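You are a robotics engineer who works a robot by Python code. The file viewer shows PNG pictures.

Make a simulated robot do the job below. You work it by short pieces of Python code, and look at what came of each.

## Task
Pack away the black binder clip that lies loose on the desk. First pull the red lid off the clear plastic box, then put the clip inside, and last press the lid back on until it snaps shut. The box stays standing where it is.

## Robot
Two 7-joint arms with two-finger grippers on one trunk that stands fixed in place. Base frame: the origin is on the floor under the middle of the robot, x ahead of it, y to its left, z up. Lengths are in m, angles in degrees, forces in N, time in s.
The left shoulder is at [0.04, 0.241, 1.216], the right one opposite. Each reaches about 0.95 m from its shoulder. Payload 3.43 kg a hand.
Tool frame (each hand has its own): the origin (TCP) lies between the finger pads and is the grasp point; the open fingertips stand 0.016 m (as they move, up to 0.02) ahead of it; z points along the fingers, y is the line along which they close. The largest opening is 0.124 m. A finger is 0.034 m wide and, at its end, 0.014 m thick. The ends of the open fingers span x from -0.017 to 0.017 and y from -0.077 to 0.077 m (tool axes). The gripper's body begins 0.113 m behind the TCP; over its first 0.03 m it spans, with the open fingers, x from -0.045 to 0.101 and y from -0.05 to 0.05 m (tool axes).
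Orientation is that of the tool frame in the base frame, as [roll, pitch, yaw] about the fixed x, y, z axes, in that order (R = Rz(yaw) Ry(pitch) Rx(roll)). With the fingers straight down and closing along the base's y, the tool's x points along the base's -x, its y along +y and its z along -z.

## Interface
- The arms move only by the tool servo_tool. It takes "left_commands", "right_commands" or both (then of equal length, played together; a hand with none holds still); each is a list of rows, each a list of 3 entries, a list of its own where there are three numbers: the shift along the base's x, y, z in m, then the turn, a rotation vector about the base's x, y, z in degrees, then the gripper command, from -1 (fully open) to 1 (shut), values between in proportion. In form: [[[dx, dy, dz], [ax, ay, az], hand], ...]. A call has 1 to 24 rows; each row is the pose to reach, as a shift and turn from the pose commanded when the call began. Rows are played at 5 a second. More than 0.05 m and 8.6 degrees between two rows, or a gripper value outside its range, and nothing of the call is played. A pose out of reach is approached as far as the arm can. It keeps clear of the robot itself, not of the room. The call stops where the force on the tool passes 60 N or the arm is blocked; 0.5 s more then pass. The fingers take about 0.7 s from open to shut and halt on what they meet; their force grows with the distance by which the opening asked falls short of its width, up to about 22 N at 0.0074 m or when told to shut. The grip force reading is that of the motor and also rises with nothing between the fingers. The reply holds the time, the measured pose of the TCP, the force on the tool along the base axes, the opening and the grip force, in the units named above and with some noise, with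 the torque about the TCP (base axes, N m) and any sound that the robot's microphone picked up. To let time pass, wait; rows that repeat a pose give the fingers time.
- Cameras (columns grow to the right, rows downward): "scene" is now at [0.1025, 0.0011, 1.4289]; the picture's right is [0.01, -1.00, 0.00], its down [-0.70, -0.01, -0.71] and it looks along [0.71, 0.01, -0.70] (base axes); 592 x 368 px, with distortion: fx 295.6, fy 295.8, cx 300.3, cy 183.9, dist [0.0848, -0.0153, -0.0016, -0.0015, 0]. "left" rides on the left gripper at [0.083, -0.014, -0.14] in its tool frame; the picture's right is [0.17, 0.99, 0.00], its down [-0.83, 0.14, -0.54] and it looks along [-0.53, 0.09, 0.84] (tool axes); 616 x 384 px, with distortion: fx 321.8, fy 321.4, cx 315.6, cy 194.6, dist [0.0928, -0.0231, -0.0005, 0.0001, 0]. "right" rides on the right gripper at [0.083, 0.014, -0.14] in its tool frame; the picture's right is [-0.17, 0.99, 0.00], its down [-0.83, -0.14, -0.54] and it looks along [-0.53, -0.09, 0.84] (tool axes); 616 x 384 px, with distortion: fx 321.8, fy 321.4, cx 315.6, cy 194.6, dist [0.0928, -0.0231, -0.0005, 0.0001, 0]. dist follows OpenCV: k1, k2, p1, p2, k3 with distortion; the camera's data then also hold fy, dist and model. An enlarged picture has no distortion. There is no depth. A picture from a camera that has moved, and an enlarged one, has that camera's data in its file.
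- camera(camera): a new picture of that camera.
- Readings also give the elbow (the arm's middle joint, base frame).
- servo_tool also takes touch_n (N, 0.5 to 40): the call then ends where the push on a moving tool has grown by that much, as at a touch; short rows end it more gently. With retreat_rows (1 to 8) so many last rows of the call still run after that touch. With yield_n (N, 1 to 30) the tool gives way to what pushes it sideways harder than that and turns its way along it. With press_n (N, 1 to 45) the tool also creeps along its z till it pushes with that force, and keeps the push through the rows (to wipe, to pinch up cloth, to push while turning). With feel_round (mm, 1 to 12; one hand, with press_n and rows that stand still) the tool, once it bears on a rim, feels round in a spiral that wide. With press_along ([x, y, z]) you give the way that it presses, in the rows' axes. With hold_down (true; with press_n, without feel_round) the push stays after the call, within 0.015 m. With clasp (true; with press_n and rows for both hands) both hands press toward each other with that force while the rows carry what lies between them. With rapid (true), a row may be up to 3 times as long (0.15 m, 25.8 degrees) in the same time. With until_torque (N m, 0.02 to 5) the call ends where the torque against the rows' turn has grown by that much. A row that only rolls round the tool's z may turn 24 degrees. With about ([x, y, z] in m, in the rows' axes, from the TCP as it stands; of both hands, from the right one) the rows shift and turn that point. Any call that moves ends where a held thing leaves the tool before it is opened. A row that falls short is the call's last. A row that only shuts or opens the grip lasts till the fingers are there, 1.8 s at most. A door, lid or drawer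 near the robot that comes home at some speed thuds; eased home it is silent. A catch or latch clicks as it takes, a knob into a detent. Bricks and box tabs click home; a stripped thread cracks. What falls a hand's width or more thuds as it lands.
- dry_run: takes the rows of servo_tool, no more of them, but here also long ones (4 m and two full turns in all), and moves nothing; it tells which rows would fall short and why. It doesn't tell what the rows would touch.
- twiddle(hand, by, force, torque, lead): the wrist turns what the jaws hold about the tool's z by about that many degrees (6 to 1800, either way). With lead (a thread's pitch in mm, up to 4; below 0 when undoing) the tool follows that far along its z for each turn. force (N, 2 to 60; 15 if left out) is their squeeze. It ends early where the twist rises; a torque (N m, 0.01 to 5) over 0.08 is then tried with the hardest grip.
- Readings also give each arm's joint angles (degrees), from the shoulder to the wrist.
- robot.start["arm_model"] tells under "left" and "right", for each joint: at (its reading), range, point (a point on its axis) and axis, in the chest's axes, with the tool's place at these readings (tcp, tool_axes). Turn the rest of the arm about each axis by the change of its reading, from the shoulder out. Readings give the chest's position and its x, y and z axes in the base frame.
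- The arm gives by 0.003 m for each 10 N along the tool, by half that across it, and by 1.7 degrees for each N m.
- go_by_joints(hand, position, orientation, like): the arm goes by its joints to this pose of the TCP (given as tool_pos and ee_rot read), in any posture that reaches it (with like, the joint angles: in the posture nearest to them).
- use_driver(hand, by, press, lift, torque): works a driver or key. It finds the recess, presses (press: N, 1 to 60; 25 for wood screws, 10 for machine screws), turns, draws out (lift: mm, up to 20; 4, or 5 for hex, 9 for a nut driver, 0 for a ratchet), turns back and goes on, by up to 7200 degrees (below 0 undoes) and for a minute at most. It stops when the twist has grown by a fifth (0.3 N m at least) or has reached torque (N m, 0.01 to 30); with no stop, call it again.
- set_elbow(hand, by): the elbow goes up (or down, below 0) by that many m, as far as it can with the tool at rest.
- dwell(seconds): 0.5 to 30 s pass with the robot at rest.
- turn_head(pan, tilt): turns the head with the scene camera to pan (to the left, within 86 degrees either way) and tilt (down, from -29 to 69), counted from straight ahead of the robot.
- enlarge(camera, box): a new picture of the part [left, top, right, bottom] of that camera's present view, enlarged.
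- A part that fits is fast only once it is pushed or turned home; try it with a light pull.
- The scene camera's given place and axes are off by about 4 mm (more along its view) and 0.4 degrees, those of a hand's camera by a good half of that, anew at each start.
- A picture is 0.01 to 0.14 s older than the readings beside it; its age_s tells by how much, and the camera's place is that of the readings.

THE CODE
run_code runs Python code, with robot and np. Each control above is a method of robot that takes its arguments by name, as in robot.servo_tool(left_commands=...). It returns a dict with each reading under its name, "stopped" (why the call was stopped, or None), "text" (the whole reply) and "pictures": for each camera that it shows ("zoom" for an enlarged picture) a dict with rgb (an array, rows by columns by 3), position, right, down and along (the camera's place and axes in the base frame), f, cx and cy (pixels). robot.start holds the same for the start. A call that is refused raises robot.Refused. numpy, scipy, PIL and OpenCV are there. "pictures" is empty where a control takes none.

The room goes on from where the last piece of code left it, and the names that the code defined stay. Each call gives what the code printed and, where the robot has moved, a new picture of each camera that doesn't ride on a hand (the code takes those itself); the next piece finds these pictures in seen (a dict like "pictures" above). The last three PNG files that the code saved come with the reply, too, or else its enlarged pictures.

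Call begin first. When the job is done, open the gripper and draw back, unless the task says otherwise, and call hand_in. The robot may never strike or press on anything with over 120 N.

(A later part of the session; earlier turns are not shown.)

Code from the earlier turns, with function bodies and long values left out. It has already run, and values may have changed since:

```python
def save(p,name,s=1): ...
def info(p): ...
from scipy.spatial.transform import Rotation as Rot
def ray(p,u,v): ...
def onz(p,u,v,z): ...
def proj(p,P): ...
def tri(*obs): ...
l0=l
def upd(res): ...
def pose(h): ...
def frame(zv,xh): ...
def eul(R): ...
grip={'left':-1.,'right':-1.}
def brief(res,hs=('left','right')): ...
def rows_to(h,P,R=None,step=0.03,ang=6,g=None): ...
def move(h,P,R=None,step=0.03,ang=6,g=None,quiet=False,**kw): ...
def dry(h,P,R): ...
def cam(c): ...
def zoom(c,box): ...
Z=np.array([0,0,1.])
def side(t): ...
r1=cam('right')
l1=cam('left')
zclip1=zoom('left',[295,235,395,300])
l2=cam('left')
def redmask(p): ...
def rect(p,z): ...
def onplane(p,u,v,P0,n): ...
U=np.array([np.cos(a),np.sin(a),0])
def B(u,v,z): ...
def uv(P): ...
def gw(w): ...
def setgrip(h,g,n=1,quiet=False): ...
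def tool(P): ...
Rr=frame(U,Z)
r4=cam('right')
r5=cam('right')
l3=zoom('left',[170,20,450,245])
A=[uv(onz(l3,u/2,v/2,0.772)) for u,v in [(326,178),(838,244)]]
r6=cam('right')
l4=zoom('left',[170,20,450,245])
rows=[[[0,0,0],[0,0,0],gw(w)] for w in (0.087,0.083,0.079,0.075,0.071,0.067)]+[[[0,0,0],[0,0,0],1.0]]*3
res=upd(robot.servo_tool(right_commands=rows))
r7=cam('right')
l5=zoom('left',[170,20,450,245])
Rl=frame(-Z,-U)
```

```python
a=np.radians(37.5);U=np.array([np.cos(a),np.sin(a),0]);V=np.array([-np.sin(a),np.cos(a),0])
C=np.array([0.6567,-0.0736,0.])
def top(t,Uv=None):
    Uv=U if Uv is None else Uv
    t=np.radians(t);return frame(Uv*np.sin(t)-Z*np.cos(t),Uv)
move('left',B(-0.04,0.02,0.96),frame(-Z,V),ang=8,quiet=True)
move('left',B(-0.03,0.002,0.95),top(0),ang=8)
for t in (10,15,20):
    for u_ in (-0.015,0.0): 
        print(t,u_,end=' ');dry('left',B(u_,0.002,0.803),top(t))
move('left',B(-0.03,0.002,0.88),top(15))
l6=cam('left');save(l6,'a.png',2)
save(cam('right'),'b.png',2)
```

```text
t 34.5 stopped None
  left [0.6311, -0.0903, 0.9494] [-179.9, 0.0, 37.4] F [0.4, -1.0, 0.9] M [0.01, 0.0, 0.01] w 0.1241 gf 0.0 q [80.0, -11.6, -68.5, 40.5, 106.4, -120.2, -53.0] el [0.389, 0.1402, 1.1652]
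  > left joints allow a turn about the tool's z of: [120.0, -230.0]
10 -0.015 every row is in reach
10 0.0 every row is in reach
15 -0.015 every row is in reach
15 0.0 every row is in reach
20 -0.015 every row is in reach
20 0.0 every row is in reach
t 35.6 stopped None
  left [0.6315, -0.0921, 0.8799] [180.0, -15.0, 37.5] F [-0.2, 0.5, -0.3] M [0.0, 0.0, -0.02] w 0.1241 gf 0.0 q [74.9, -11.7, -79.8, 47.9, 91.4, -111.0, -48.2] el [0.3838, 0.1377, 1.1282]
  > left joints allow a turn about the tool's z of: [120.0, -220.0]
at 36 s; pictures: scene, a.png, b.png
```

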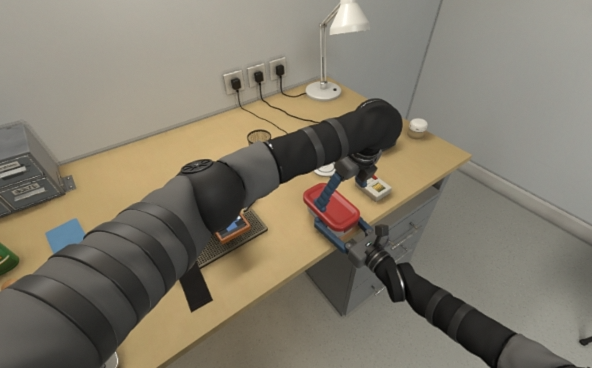

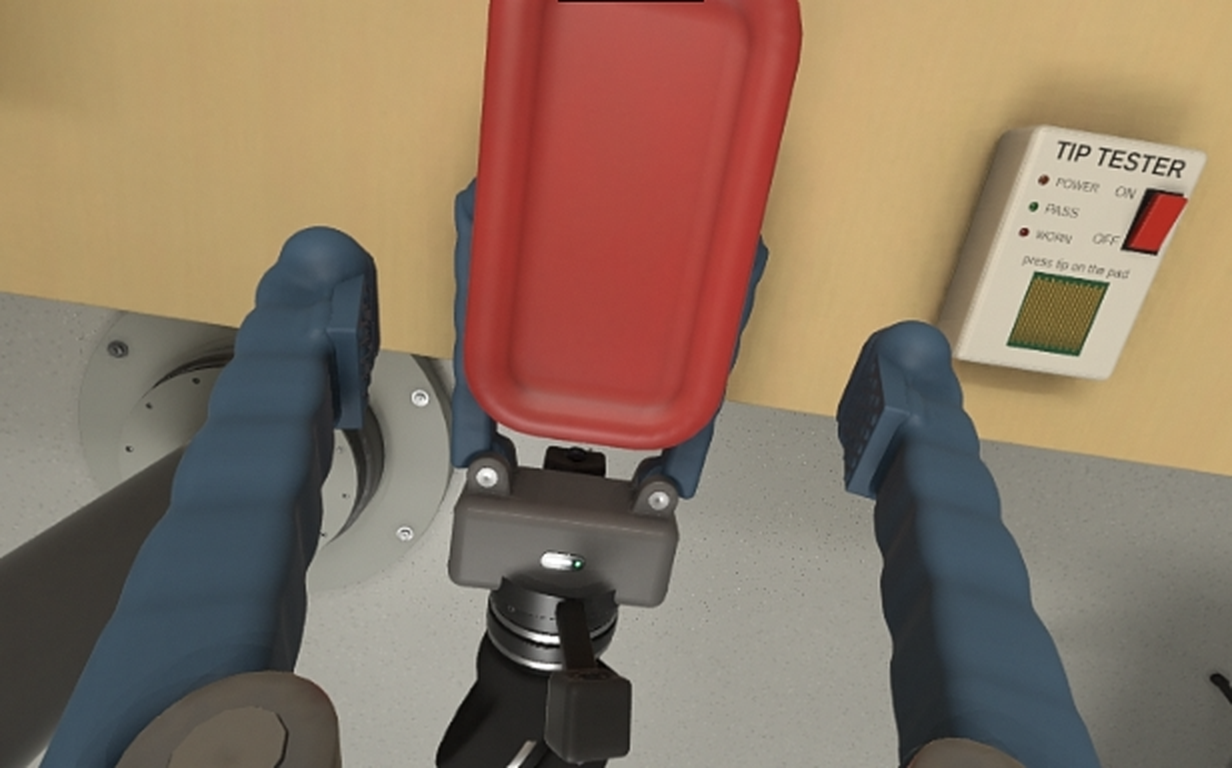

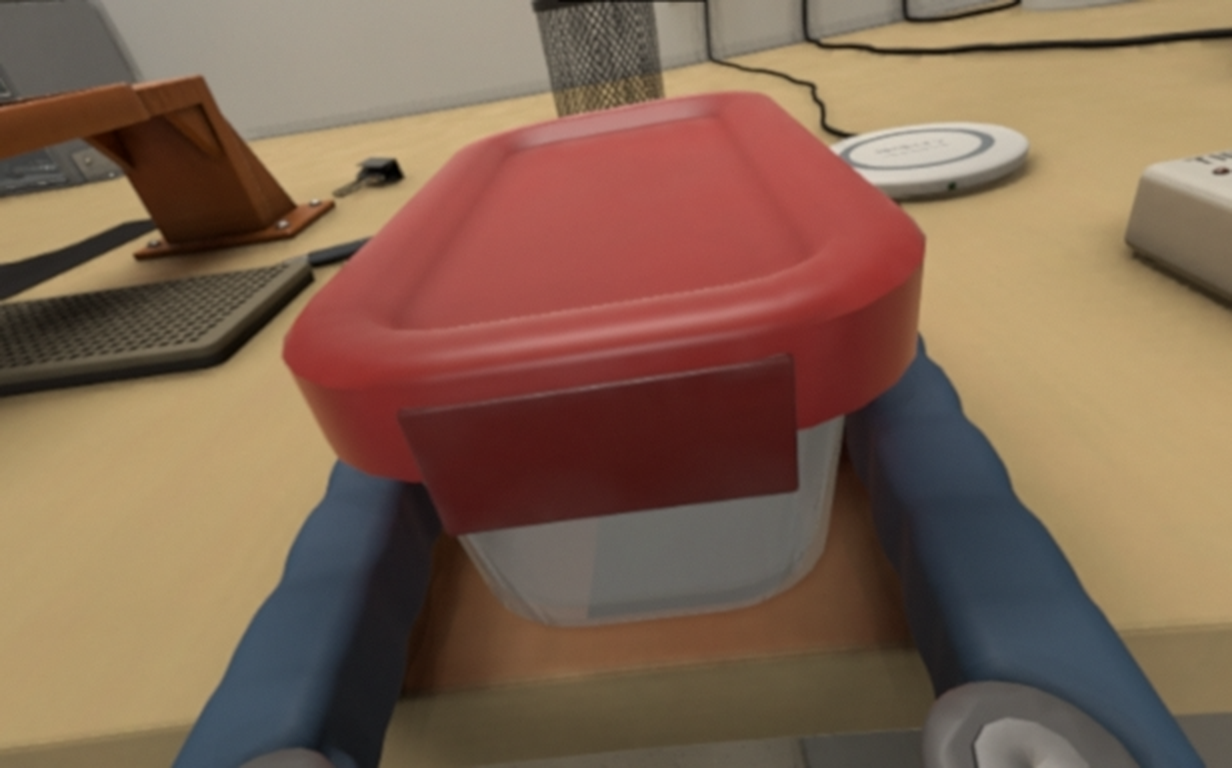

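```python
def edges(p,z,us=(-0.05,0.03)):
    c=redmask(p);P=np.array([uv(onz(p,u,v,z)) for u,v in c]);m=(P[:,0]>us[0])&(P[:,0]<us[1])
    out=[]
    for s in (1,-1):
        Q=P[m&(s*P[:,1]>0.04)];k=np.polyfit(Q[:,0],Q[:,1],1);out.append((round(np.degrees(k[0]),2),round(k[1],4)))
    return out,'mid',round((out[0][1]+out[1][1])/2,4),'umin',P[:,0].min(),'umax',P[:,0].max()
print(edges(l6,0.803),uv(pose('left')[0]))
p0,R0=pose('left');M=R0.as_matrix()
print('pads',[tool(onplane(l6,u/2,v/2,p0+M[:,0]*0.012,M[:,0])) for u,v in [(357,331),(893,407)]])
move('left',B(-0.012,0.002,0.83),top(15),step=0.015,touch_n=4)
upd(robot.dwell(seconds=0.5))
l7=cam('left');print(edges(l7,0.803,(-0.05,0.02)),uv(pose('left')[0]))
save(l7,'a.png',2);save(cam('right'),'b.png',2)
```

```text
([(np.float64(-1.06), np.float64(0.0545)), (np.float64(0.59), np.float64(-0.0431))], 'mid', np.float64(0.0057), 'umin', np.float64(-0.0833), 'umax', np.float64(0.0741)) [-0.0313  0.0007  0.8799]
pads [array([ 0.012 , -0.0585, -0.0185]), array([ 0.012 ,  0.0581, -0.0185])]
t 38.2 stopped None
  left [0.6463, -0.0788, 0.8288] [180.0, -15.0, 37.5] F [-0.5, 0.3, 1.0] M [0.0, -0.03, -0.02] w 0.1241 gf 0.0 q [71.4, -12.9, -80.9, 40.5, 85.0, -102.3, -56.3] el [0.3741, 0.1288, 1.1066]
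  > left joints allow a turn about the tool's z of: [110.0, -230.0]
([(np.float64(-0.6), np.float64(0.0563)), (np.float64(0.07), np.float64(-0.0421))], 'mid', np.float64(0.0071), 'umin', np.float64(-0.0866), 'umax', np.float64(0.0813)) [-0.0114  0.0023  0.8287]
at 39 s; pictures: scene, a.png, b.png
```

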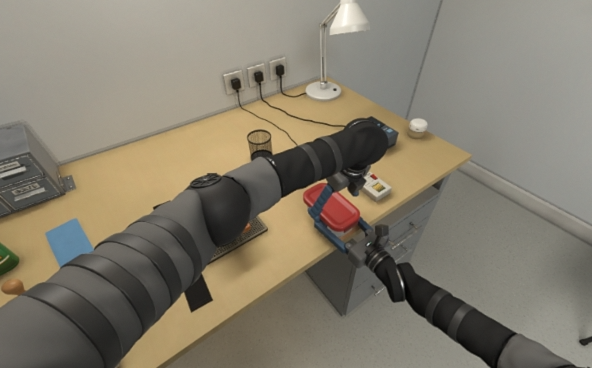

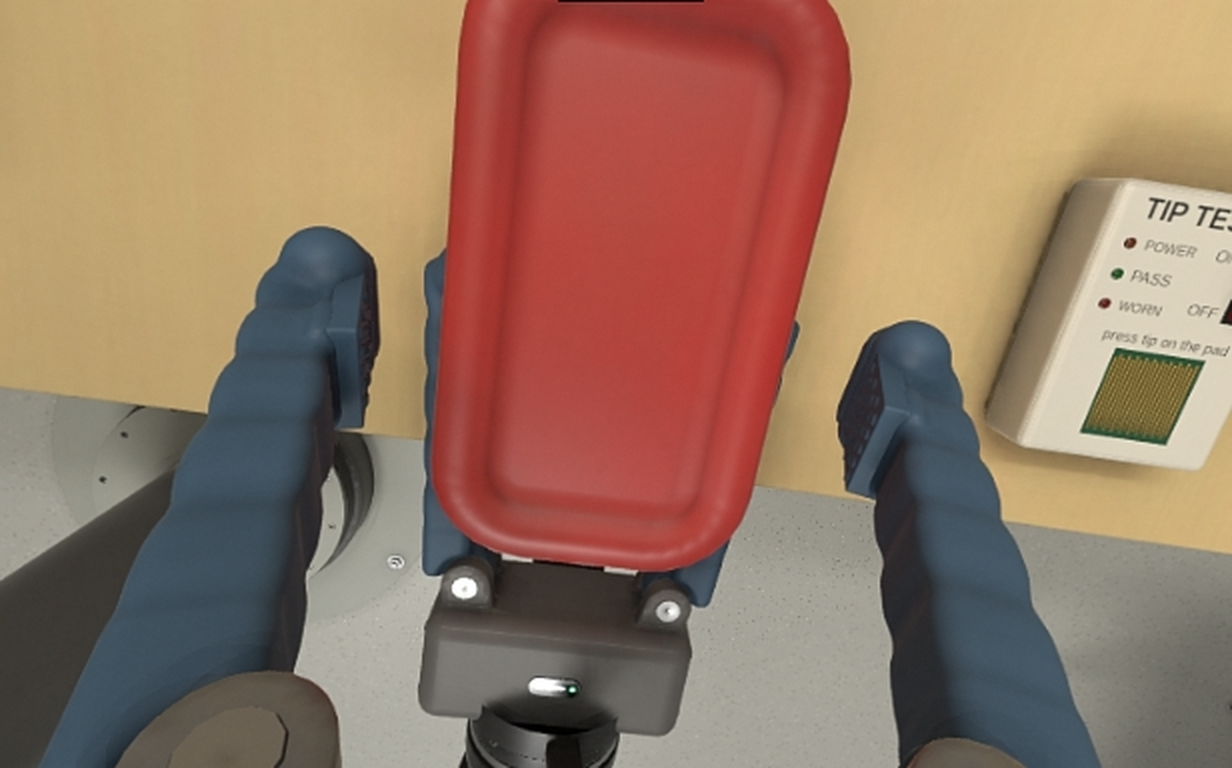

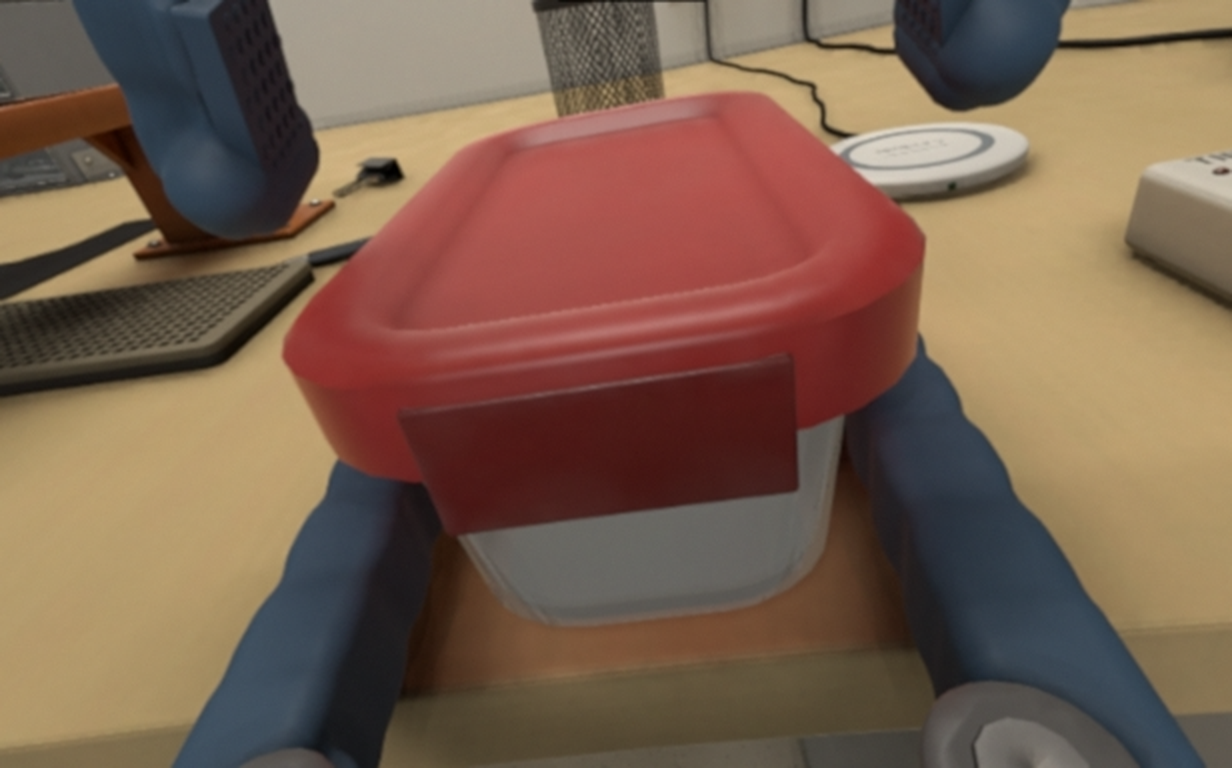

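```python
move('left',B(-0.010,0.0062,0.815),top(15),step=0.008,touch_n=3)
upd(robot.dwell(seconds=0.5))
move('left',B(-0.010,0.0062,0.803),top(15),step=0.004,touch_n=3)
res=upd(robot.dwell(seconds=0.5));brief(res)
l8=cam('left');print(edges(l8,0.803,(-0.05,0.02)),uv(pose('left')[0]),uv(pose('right')[0]))
save(l8,'a.png',2);r8=cam('right');save(r8,'b.png',2)
save(zoom('scene',[290,175,380,250]),'c.png',2)
```

```text
t 39.8 stopped None
  left [0.6457, -0.0737, 0.8155] [-179.7, -14.6, 37.4] F [0.4, 0.1, -1.0] M [-0.01, 0.0, -0.02] w 0.1241 gf 0.1 q [70.3, -12.8, -81.1, 39.4, 84.1, -100.7, -57.8] el [0.3726, 0.1288, 1.1021]
  > left joints allow a turn about the tool's z of: [110.0, -230.0]
t 41.5 stopped None
  left [0.6445, -0.0752, 0.8038] [179.7, -15.0, 37.6] F [0.5, -0.5, -0.2] M [0.01, -0.02, -0.01] w 0.1241 gf 0.0 q [69.4, -13.3, -81.7, 38.5, 82.6, -98.9, -58.2] el [0.3693, 0.1265, 1.0981]
  > left joints allow a turn about the tool's z of: [110.0, -230.0]
t 42.1 stopped None
  left [0.6444, -0.0753, 0.8038] [179.7, -14.9, 37.6] F [0.6, 0.4, 0.2] M [-0.02, 0.0, -0.01] w 0.1241 gf 0.0 q [69.4, -13.3, -81.7, 38.6, 82.6, -98.9, -58.1] el [0.3693, 0.1265, 1.0981]
  right [0.6443, -0.0782, 0.7639] [15.4, -89.5, -158.4] F [0.1, 0.5, -0.7] M [0.02, -0.01, -0.02] w 0.08 gf 21.5 q [24.4, 26.7, -56.2, 69.3, -138.4, -27.2, 10.1] el [0.1967, -0.3819, 0.9128]
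([(np.float64(-0.39), np.float64(0.0548)), (np.float64(0.24), np.float64(-0.0448))], 'mid', np.float64(0.005), 'umin', np.float64(-0.0857), 'umax', np.float64(0.0792)) [-0.0108  0.0061  0.8038] [-0.0126  0.0039  0.7639]
at 42 s; pictures: scene, a.png, b.png, c.png
```

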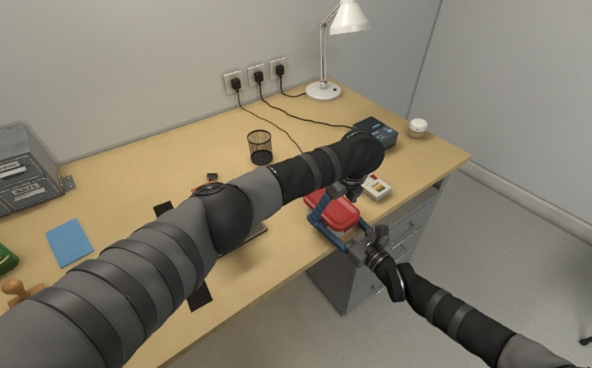

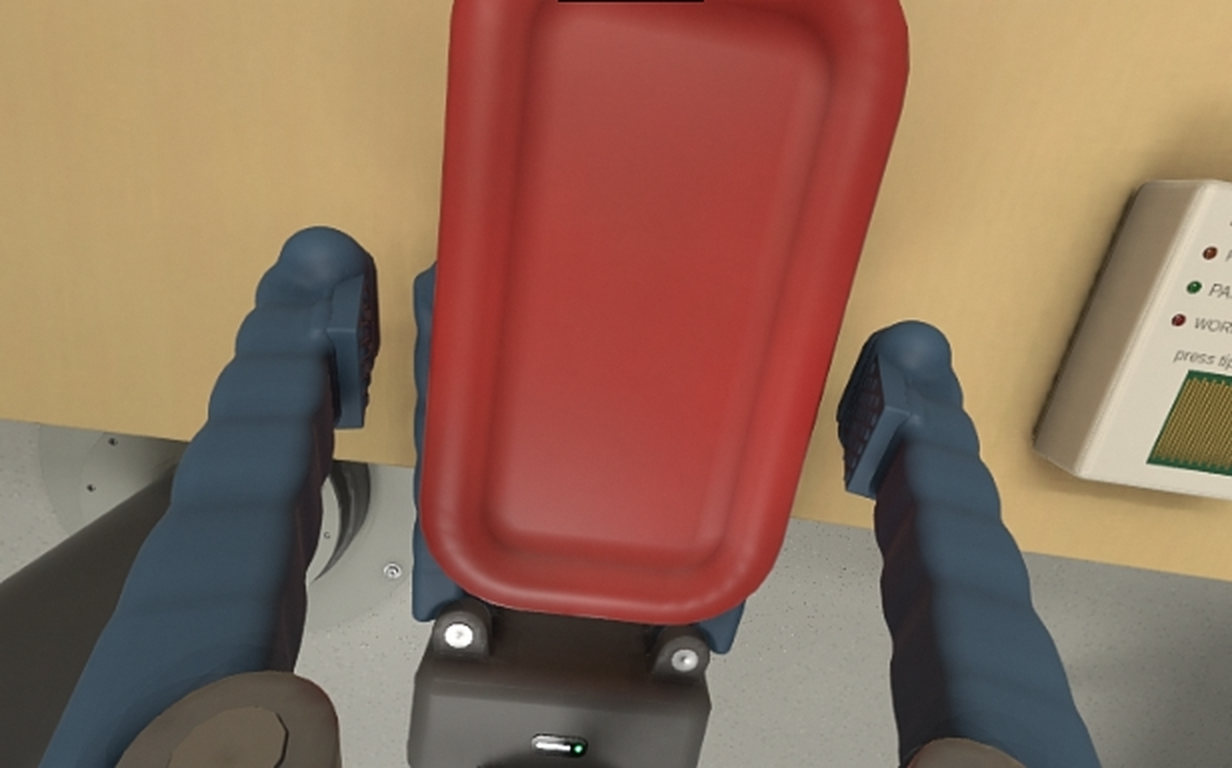

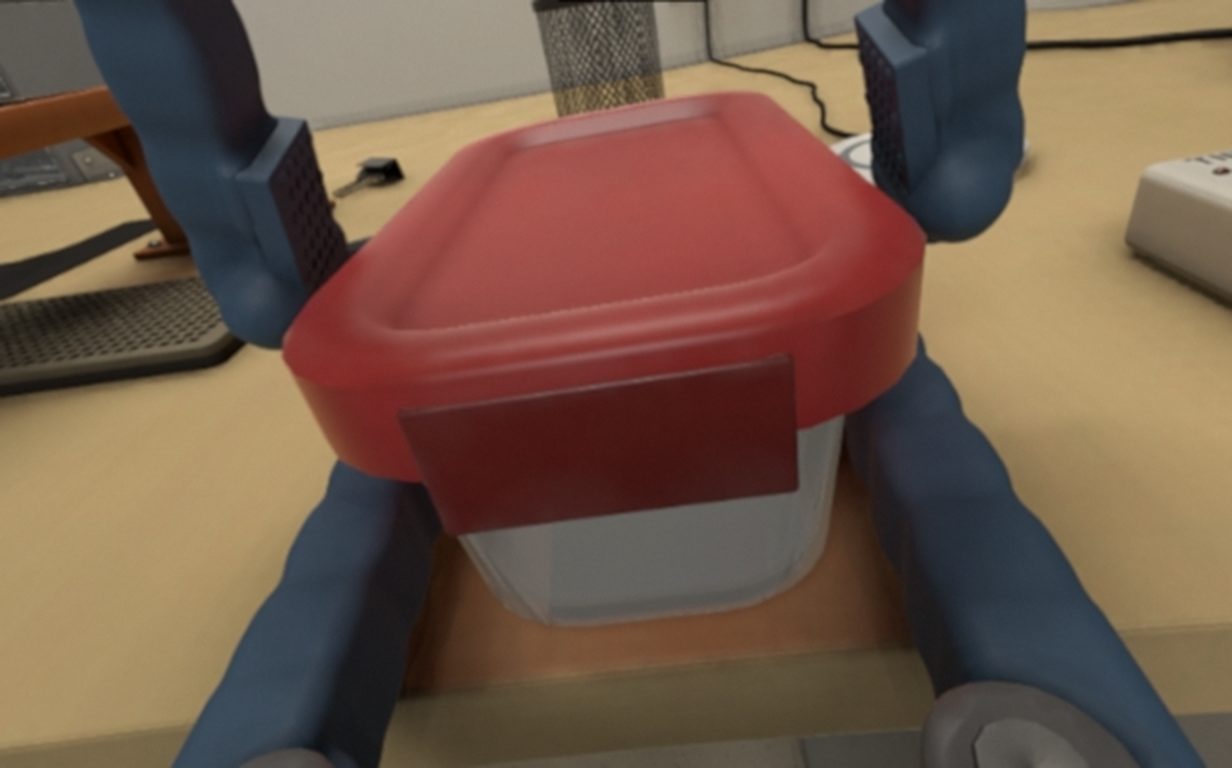

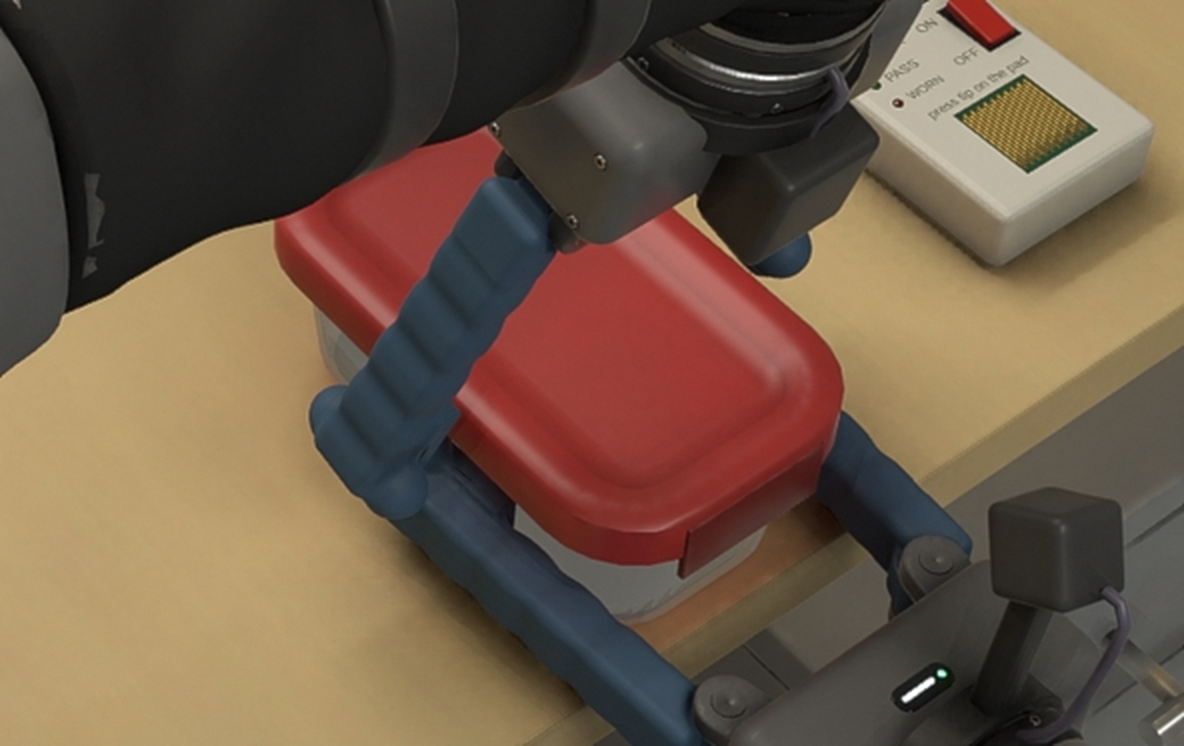

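```python
def nudge(h,d,rv=(0,0,0),n=1,**kw):
    d=np.array(d,float);rv=np.array(rv,float)
    rows=[[(d*(i+1)/n).tolist(),(rv*(i+1)/n).tolist(),grip[h]] for i in range(n)]
    return upd(robot.servo_tool(**{h+'_commands':rows},**kw))
res=nudge('left',-0.0012*V-0.0018*Z,n=2,touch_n=3);brief(res,('left',))
rows=[[[0,0,0],[0,0,0],gw(w)] for w in (0.115,0.108,0.103,0.099,0.095,0.09)]+[[[0,0,0],[0,0,0],1.0]]*3
grip['left']=1.0
res=upd(robot.servo_tool(left_commands=rows));brief(res)
l9=cam('left');save(l9,'a.png',2);r9=cam('right');save(r9,'b.png',2)
save(zoom('scene',[290,175,380,250]),'c.png',2)
Pl0,Rl0=pose('left');Pr0,Rr0=pose('right');print(uv(Pl0))
```

```text
t 42.8 stopped None
  left [0.6457, -0.0763, 0.8012] [179.7, -14.9, 37.6] F [-0.3, -0.8, 0.1] M [0.01, 0.01, 0.0] w 0.1241 gf 0.0 q [69.3, -13.7, -81.7, 37.8, 82.3, -98.4, -58.6] el [0.3669, 0.1263, 1.0979]
  > left joints allow a turn about the tool's z of: [110.0, -230.0]
t 45.0 stopped None
  left [0.6459, -0.0765, 0.8012] [179.6, -14.9, 37.7] F [2.0, -2.0, -0.6] M [-0.01, -0.01, 0.04] w 0.1013 gf 22.1 q [69.3, -13.7, -81.7, 37.8, 82.3, -98.4, -58.5] el [0.3697, 0.1248, 1.0962]
  right [0.6437, -0.0786, 0.7623] [26.0, -89.5, -169.0] F [-1.9, 2.2, -0.3] M [-0.06, 0.0, 0.01] w 0.08 gf 21.3 q [24.3, 26.7, -56.1, 69.3, -138.4, -27.1, 9.9] el [0.1955, -0.3855, 0.9161]
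  > left joints allow a turn about the tool's z of: [110.0, -230.0]
  > heard: pop
[-0.0103  0.0043  0.8012]
at 45 s; pictures: scene, a.png, b.png, c.png
```

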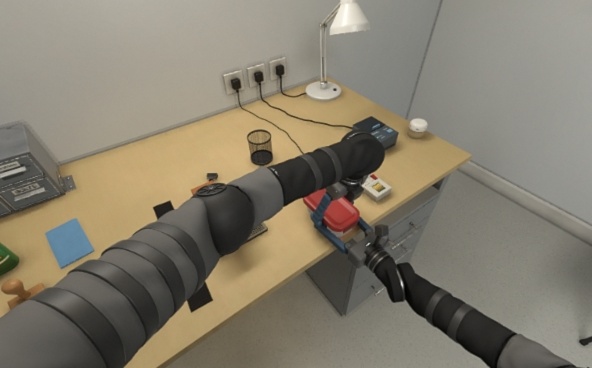

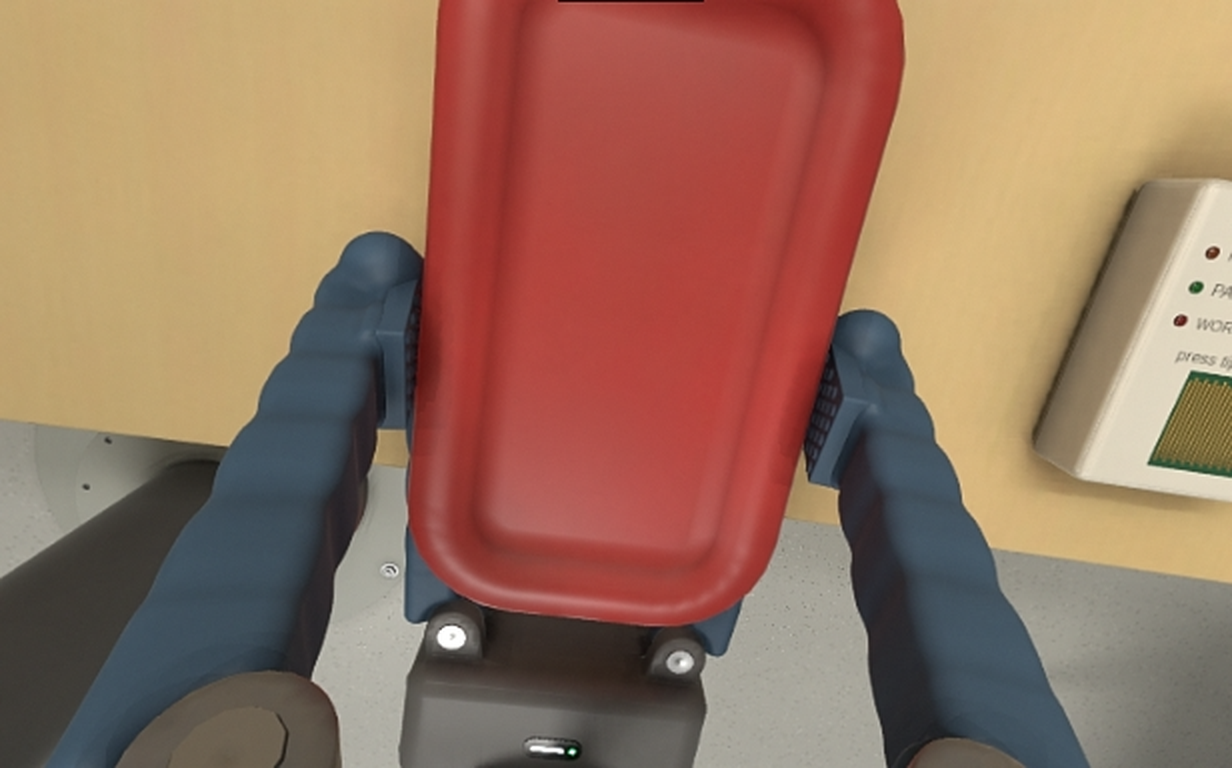

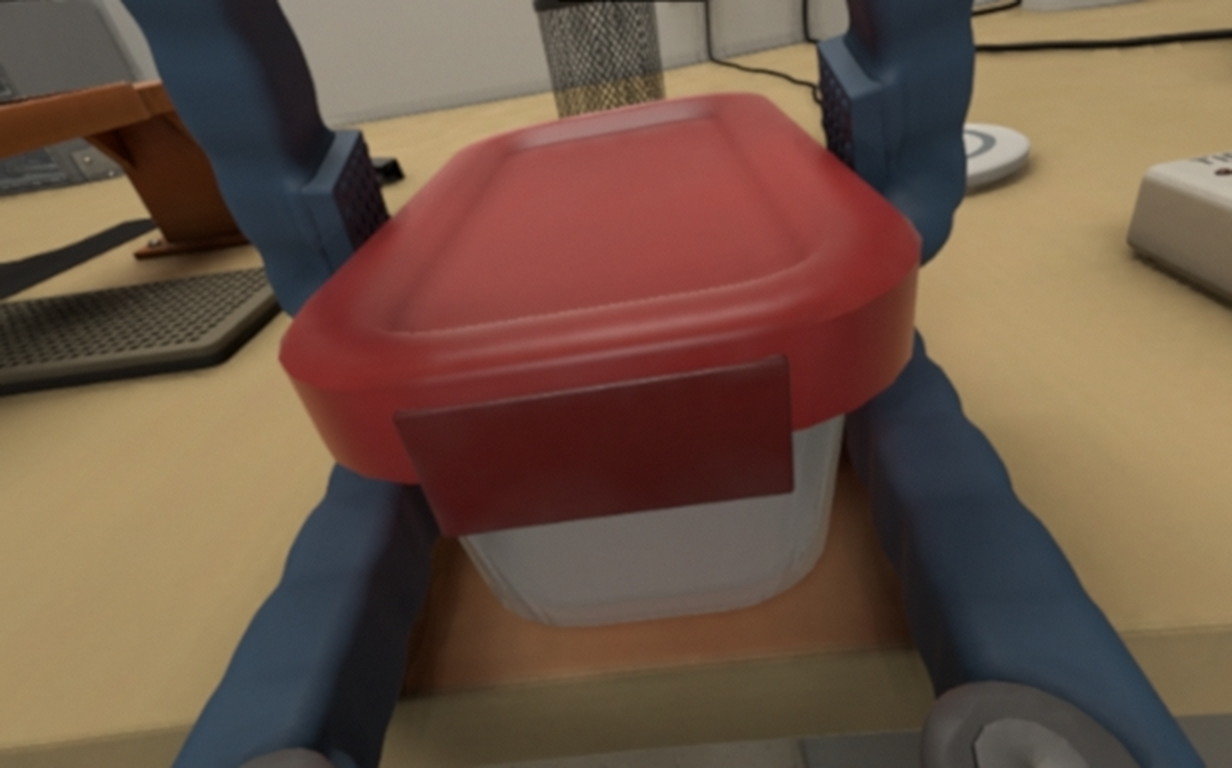

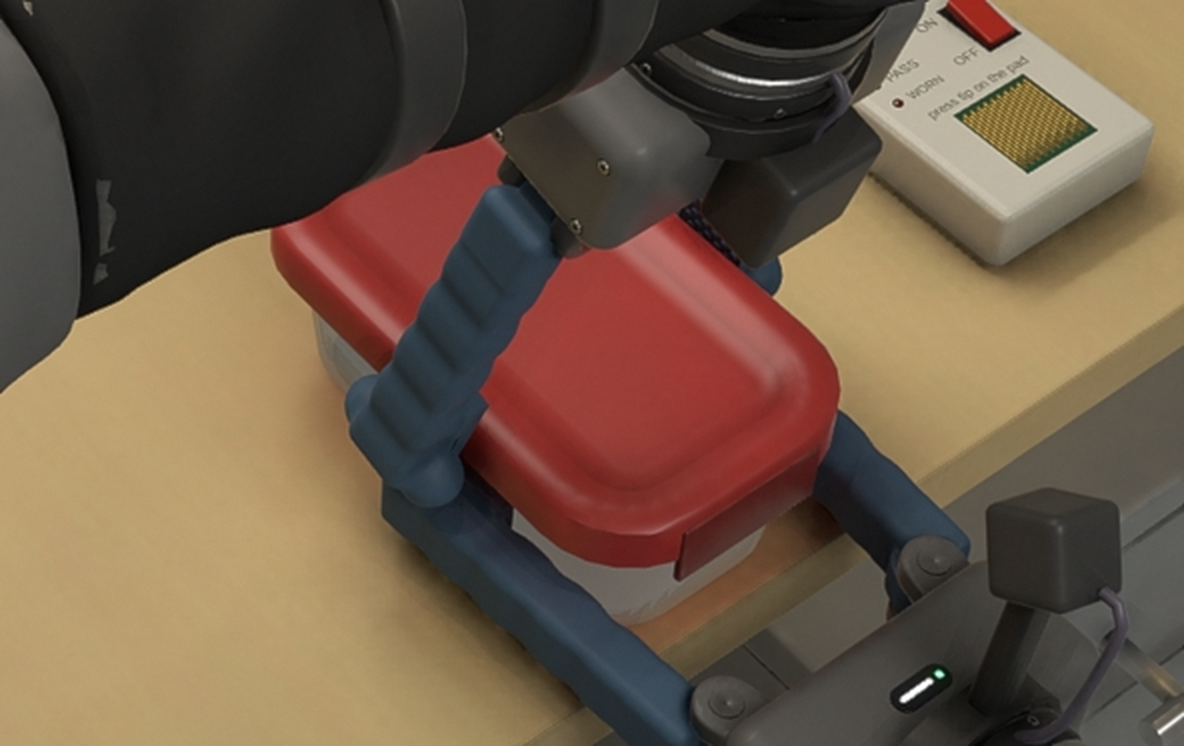

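```python
res=nudge('left',-0.0008*V+0.004*Z,n=3);brief(res)
res=nudge('left',0.008*Z,n=4);brief(res)
r10=cam('right');save(r10,'a.png',2)
if abs(res['left_force'][2])<8:
    res=nudge('left',0.03*Z,n=5);brief(res)
r11=cam('right');save(r11,'b.png',2)
l11=cam('left');save(l11,'c.png',2)
```

```text
t 46.0 stopped None
  left [0.645, -0.0766, 0.8047] [179.7, -14.9, 37.7] F [0.0, -1.3, -0.9] M [0.01, -0.01, -0.03] w 0.1013 gf 21.6 q [69.5, -13.8, -81.5, 37.7, 82.5, -98.7, -58.5] el [0.3679, 0.1232, 1.0983]
  right [0.6446, -0.0789, 0.7636] [29.2, -89.6, -172.1] F [-0.5, 2.2, -0.4] M [-0.05, 0.03, 0.03] w 0.08 gf 21.9 q [24.4, 26.7, -56.1, 69.3, -138.4, -27.0, 10.0] el [0.1955, -0.3828, 0.9115]
  > left joints allow a turn about the tool's z of: [110.0, -230.0]
t 47.3 stopped None
  left [0.6462, -0.0767, 0.8141] [179.7, -14.9, 37.7] F [-0.2, -0.7, 0.4] M [-0.02, 0.04, -0.01] w 0.1013 gf 20.9 q [70.1, -13.2, -80.9, 39.1, 83.2, -100.2, -57.6] el [0.3703, 0.1281, 1.1023]
  right [0.6443, -0.0791, 0.7635] [16.0, -89.6, -159.1] F [0.3, 1.4, -0.5] M [-0.03, 0.0, -0.05] w 0.08 gf 21.8 q [24.4, 26.7, -56.1, 69.3, -138.4, -27.2, 10.1] el [0.1955, -0.3828, 0.9115]
  > left joints allow a turn about the tool's z of: [110.0, -230.0]
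t 48.8 stopped None
  left [0.647, -0.0773, 0.8441] [179.6, -14.9, 37.7] F [0.3, -0.2, 0.6] M [-0.04, -0.02, 0.01] w 0.1013 gf 21.3 q [72.0, -11.9, -79.2, 42.8, 85.8, -105.1, -54.7] el [0.376, 0.1386, 1.1124]
  right [0.6442, -0.079, 0.7635] [14.9, -89.5, -157.9] F [-0.5, -1.0, -0.2] M [-0.02, -0.05, 0.03] w 0.08 gf 21.7 q [24.4, 26.7, -56.2, 69.2, -138.4, -27.2, 10.2] el [0.1955, -0.3828, 0.9115]
  > left joints allow a turn about the tool's z of: [110.0, -230.0]
at 49 s; pictures: scene, a.png, b.png, c.png
```

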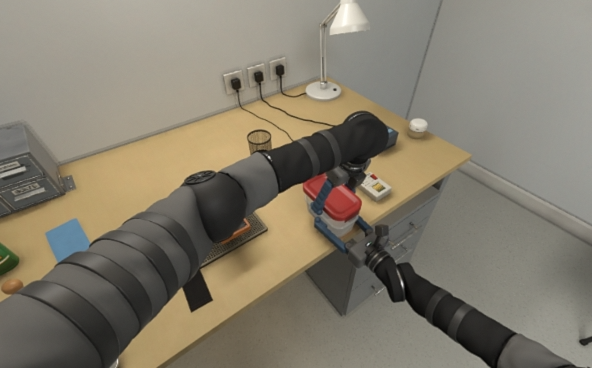

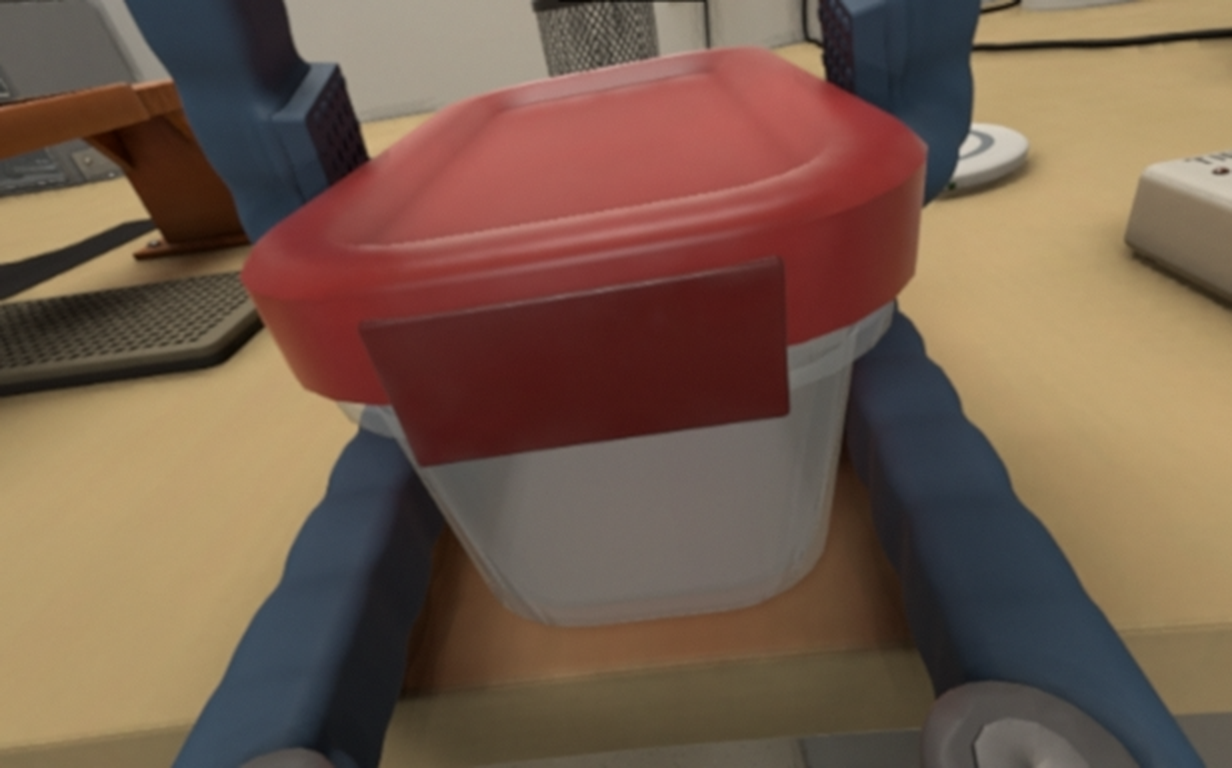

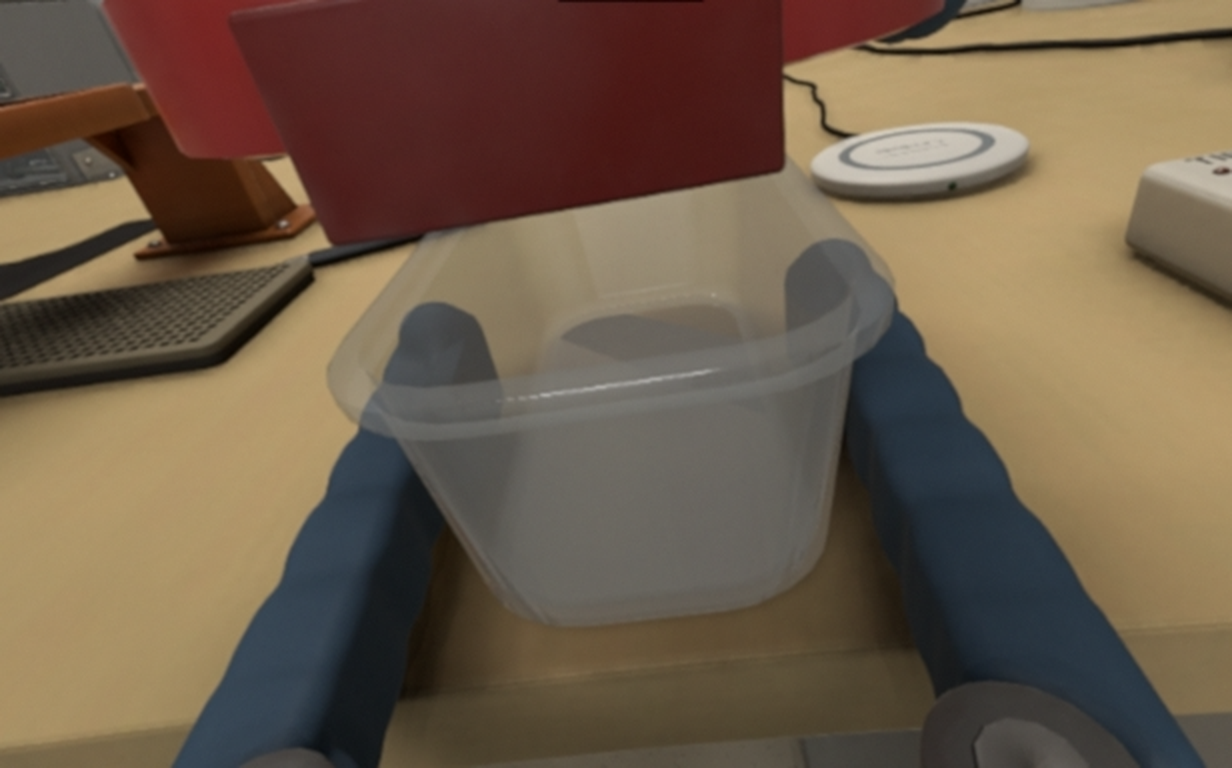

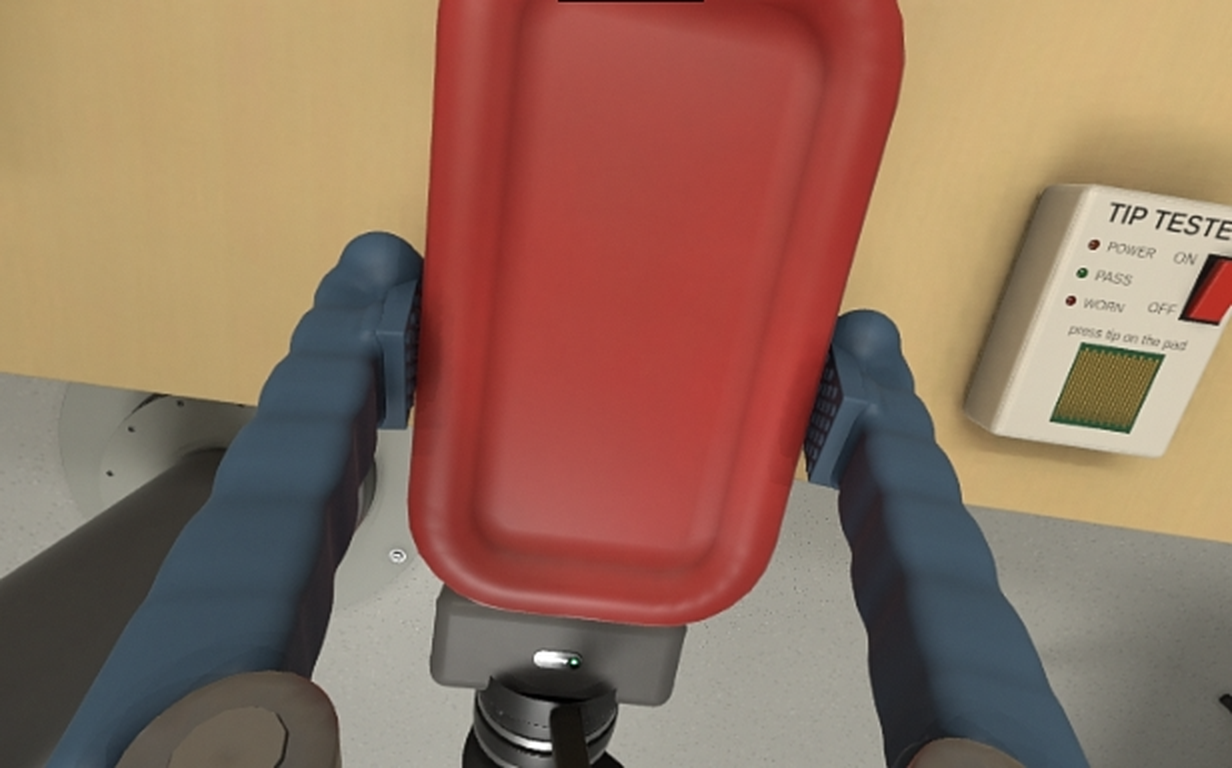

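```python
def T(*obs):
    X,e=tri(*[(p,u/2,v/2) for p,u,v in obs]);return uv(X),np.round(X,4),e
print('holder front R',T((l0,440,108),(l1,833,250),(l2,1003,470)))
print('holder front L',T((l0,575,38),(l1,970,268),(l2,1163,485)))
print('holder back R',T((l0,631,418),(l1,756,527),(r1,345,56)))
print('holder back L',T((l0,718,385),(r1,271,67)))
print('plate corners',[uv(onz(l1,u/2,v/2,0.745)) for u,v in [(710,232),(686,350),(998,267)]])
print('strap end',[uv(onz(l1,u/2,v/2,0.74)) for u,v in [(1076,123),(1153,138),(1005,255)]])
print('desk edge',[uv(onz(l2,u/2,v/2,0.74)) for u,v in [(700,145),(1230,200)]])
print('black pen',[uv(onz(l1,u/2,v/2,0.745)) for u,v in [(578,390),(714,358)]])
print('red pen',[uv(onz(l1,u/2,v/2,0.745)) for u,v in [(427,406),(562,435)]])
print('cup',uv(onz(l1,481/2,512/2,0.742)),onz(l1,481/2,512/2,0.742))
print('foot',[(onz(l1,u/2,v/2,0.744)) for u,v in [(722,433),(708,494)]],[(onz(l0,u/2,v/2,0.744)) for u,v in [(718,293),(750,366)]])
for nm,(u,v,zz) in dict(a=(460,453,0.757),b=(603,553,0.757),c=(670,497,0.757),d=(527,395,0.757),e=(545,345,0.747),f=(685,447,0.747),g=(755,270,0.745)).items(): print(nm,onz(zclip1,u/2,v/2,zz))
```

```text
holder front R (array([0.0503, 0.2264, 0.82  ]), array([0.5588, 0.1366, 0.82  ]), [0.0018, 0.0011, 0.0017])
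holder front L (array([0.0504, 0.3052, 0.8232]), array([0.5108, 0.1992, 0.8232]), [0.0009, 0.0011, 0.0017])
holder back R (array([0.2624, 0.2314, 0.8293]), array([0.724 , 0.2697, 0.8293]), [0.0022, 0.0012, 0.0011])
holder back L (array([0.2616, 0.2937, 0.831 ]), array([0.6855, 0.3187, 0.831 ]), [0.0019, 0.0019])
plate corners [array([0.0738, 0.1674, 0.745 ]), array([0.1676, 0.1673, 0.745 ]), array([0.0752, 0.3698, 0.745 ])]
strap end [array([-0.0175,  0.3771,  0.74  ]), array([-0.0137,  0.4268,  0.74  ]), array([0.0679, 0.3737, 0.74  ])]
desk edge [array([-0.0789,  0.0474,  0.74  ]), array([-0.078 ,  0.3259,  0.74  ])]
black pen [array([0.2153, 0.0877, 0.745 ]), array([0.1718, 0.1901, 0.745 ])]
red pen [array([ 0.2468, -0.0323,  0.745 ]), array([0.2621, 0.0781, 0.745 ])]
cup [0.3618 0.0109 0.742 ] [0.9371 0.1552 0.742 ]
foot [array([0.7209, 0.2418, 0.744 ]), array([0.7744, 0.2844, 0.744 ])] [array([0.6572, 0.3217, 0.744 ]), array([0.7122, 0.3635, 0.744 ])]
a [0.8385 0.2935 0.757 ]
b [0.8379 0.3255 0.757 ]
c [0.8219 0.3236 0.757 ]
d [0.8226 0.2917 0.757 ]
e [0.8199 0.2935 0.747 ]
f [0.8193 0.3254 0.747 ]
g [0.7875 0.3061 0.745 ]
at 49 s; pictures: none, as the robot has not moved
```

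```python
Rz=lambda d:Rot.from_euler('z',d,degrees=True)
Rpark=Rz(-90)*top(15)
Ppark=B(-0.016,0.185,0)
dry('left',Ppark+0.76*Z,Rpark)
move('left',B(-0.005,0.004,0.895),top(15),quiet=True)
move('left',B(-0.016,0.16,0.895),top(15),quiet=True)
move('left',Ppark+0.895*Z,Rpark,ang=6)
l12=cam('left');save(l12,'a.png',2)
```

```text
every row is in reach
t 55.1 stopped None
  left [0.5313, 0.06, 0.8932] [179.9, -15.2, -52.6] F [0.8, -0.3, 0.6] M [0.03, 0.0, -0.01] w 0.1013 gf 21.3 q [60.7, 30.0, -66.1, 104.5, 97.9, -107.5, -132.3] el [0.3319, 0.3989, 1.0642]
  > left joints allow a turn about the tool's z of: [40.0, -310.0]
at 55 s; pictures: scene, a.png
```

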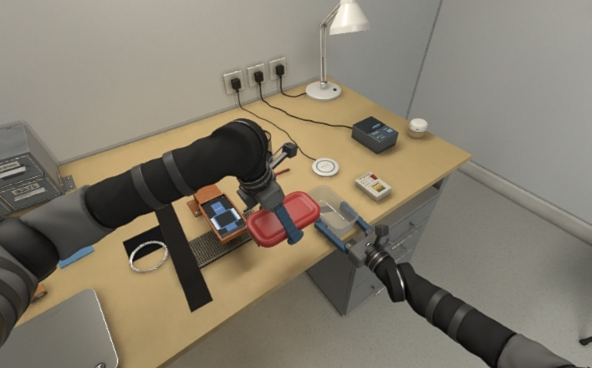

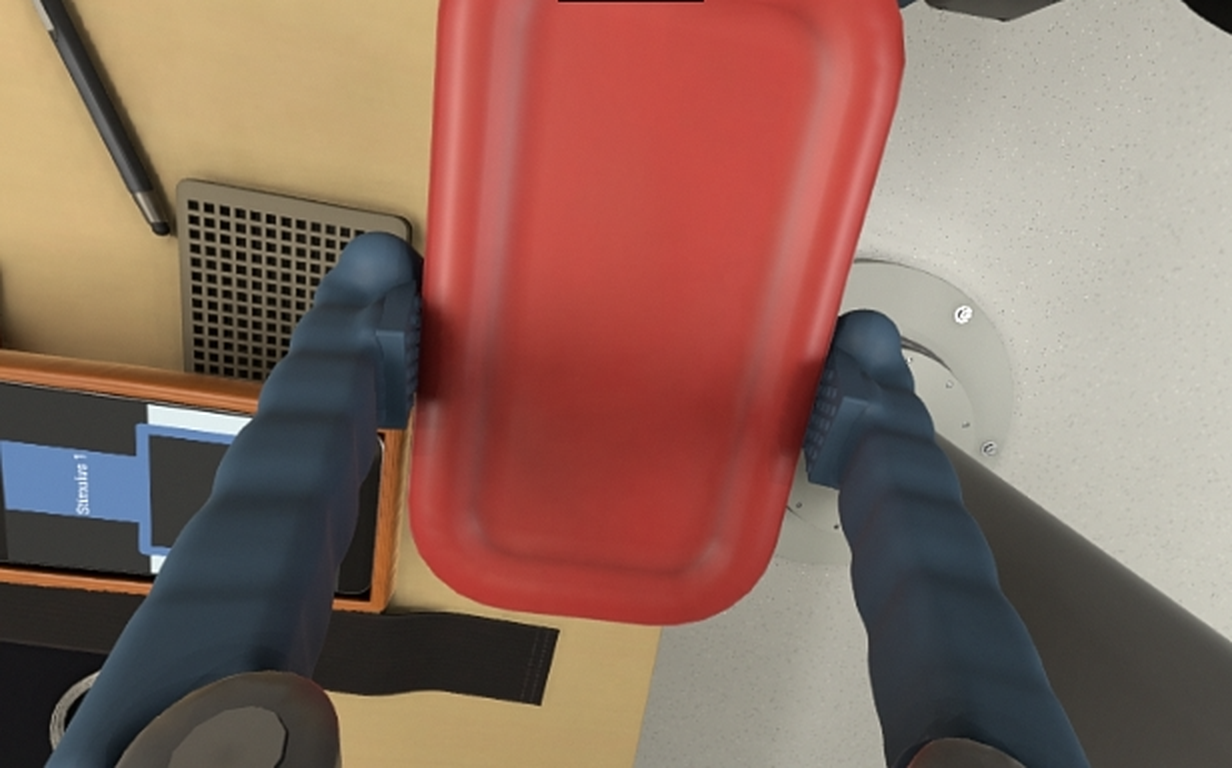

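```python
Ppark=B(-0.020,0.179,0)
move('left',Ppark+0.85*Z,Rpark,step=0.015,quiet=True)
res=move('left',Ppark+0.785*Z,Rpark,step=0.01,touch_n=2.5)
save(cam('left'),'a.png',2)
save(cam('right'),'b.png',2)
save(zoom('scene',[215,160,375,290]),'c.png',2)
```

```text
t 59.2 stopped None
  left [0.5325, 0.0575, 0.785] [-179.8, -14.8, -52.8] F [-0.1, 0.0, -0.1] M [-0.02, 0.01, 0.0] w 0.1013 gf 21.3 q [50.7, 27.5, -67.7, 96.7, 83.1, -96.5, -142.7] el [0.3107, 0.3865, 1.0112]
  > left joints allow a turn about the tool's z of: [30.0, -320.0]
at 59 s; pictures: scene, a.png, b.png, c.png
```

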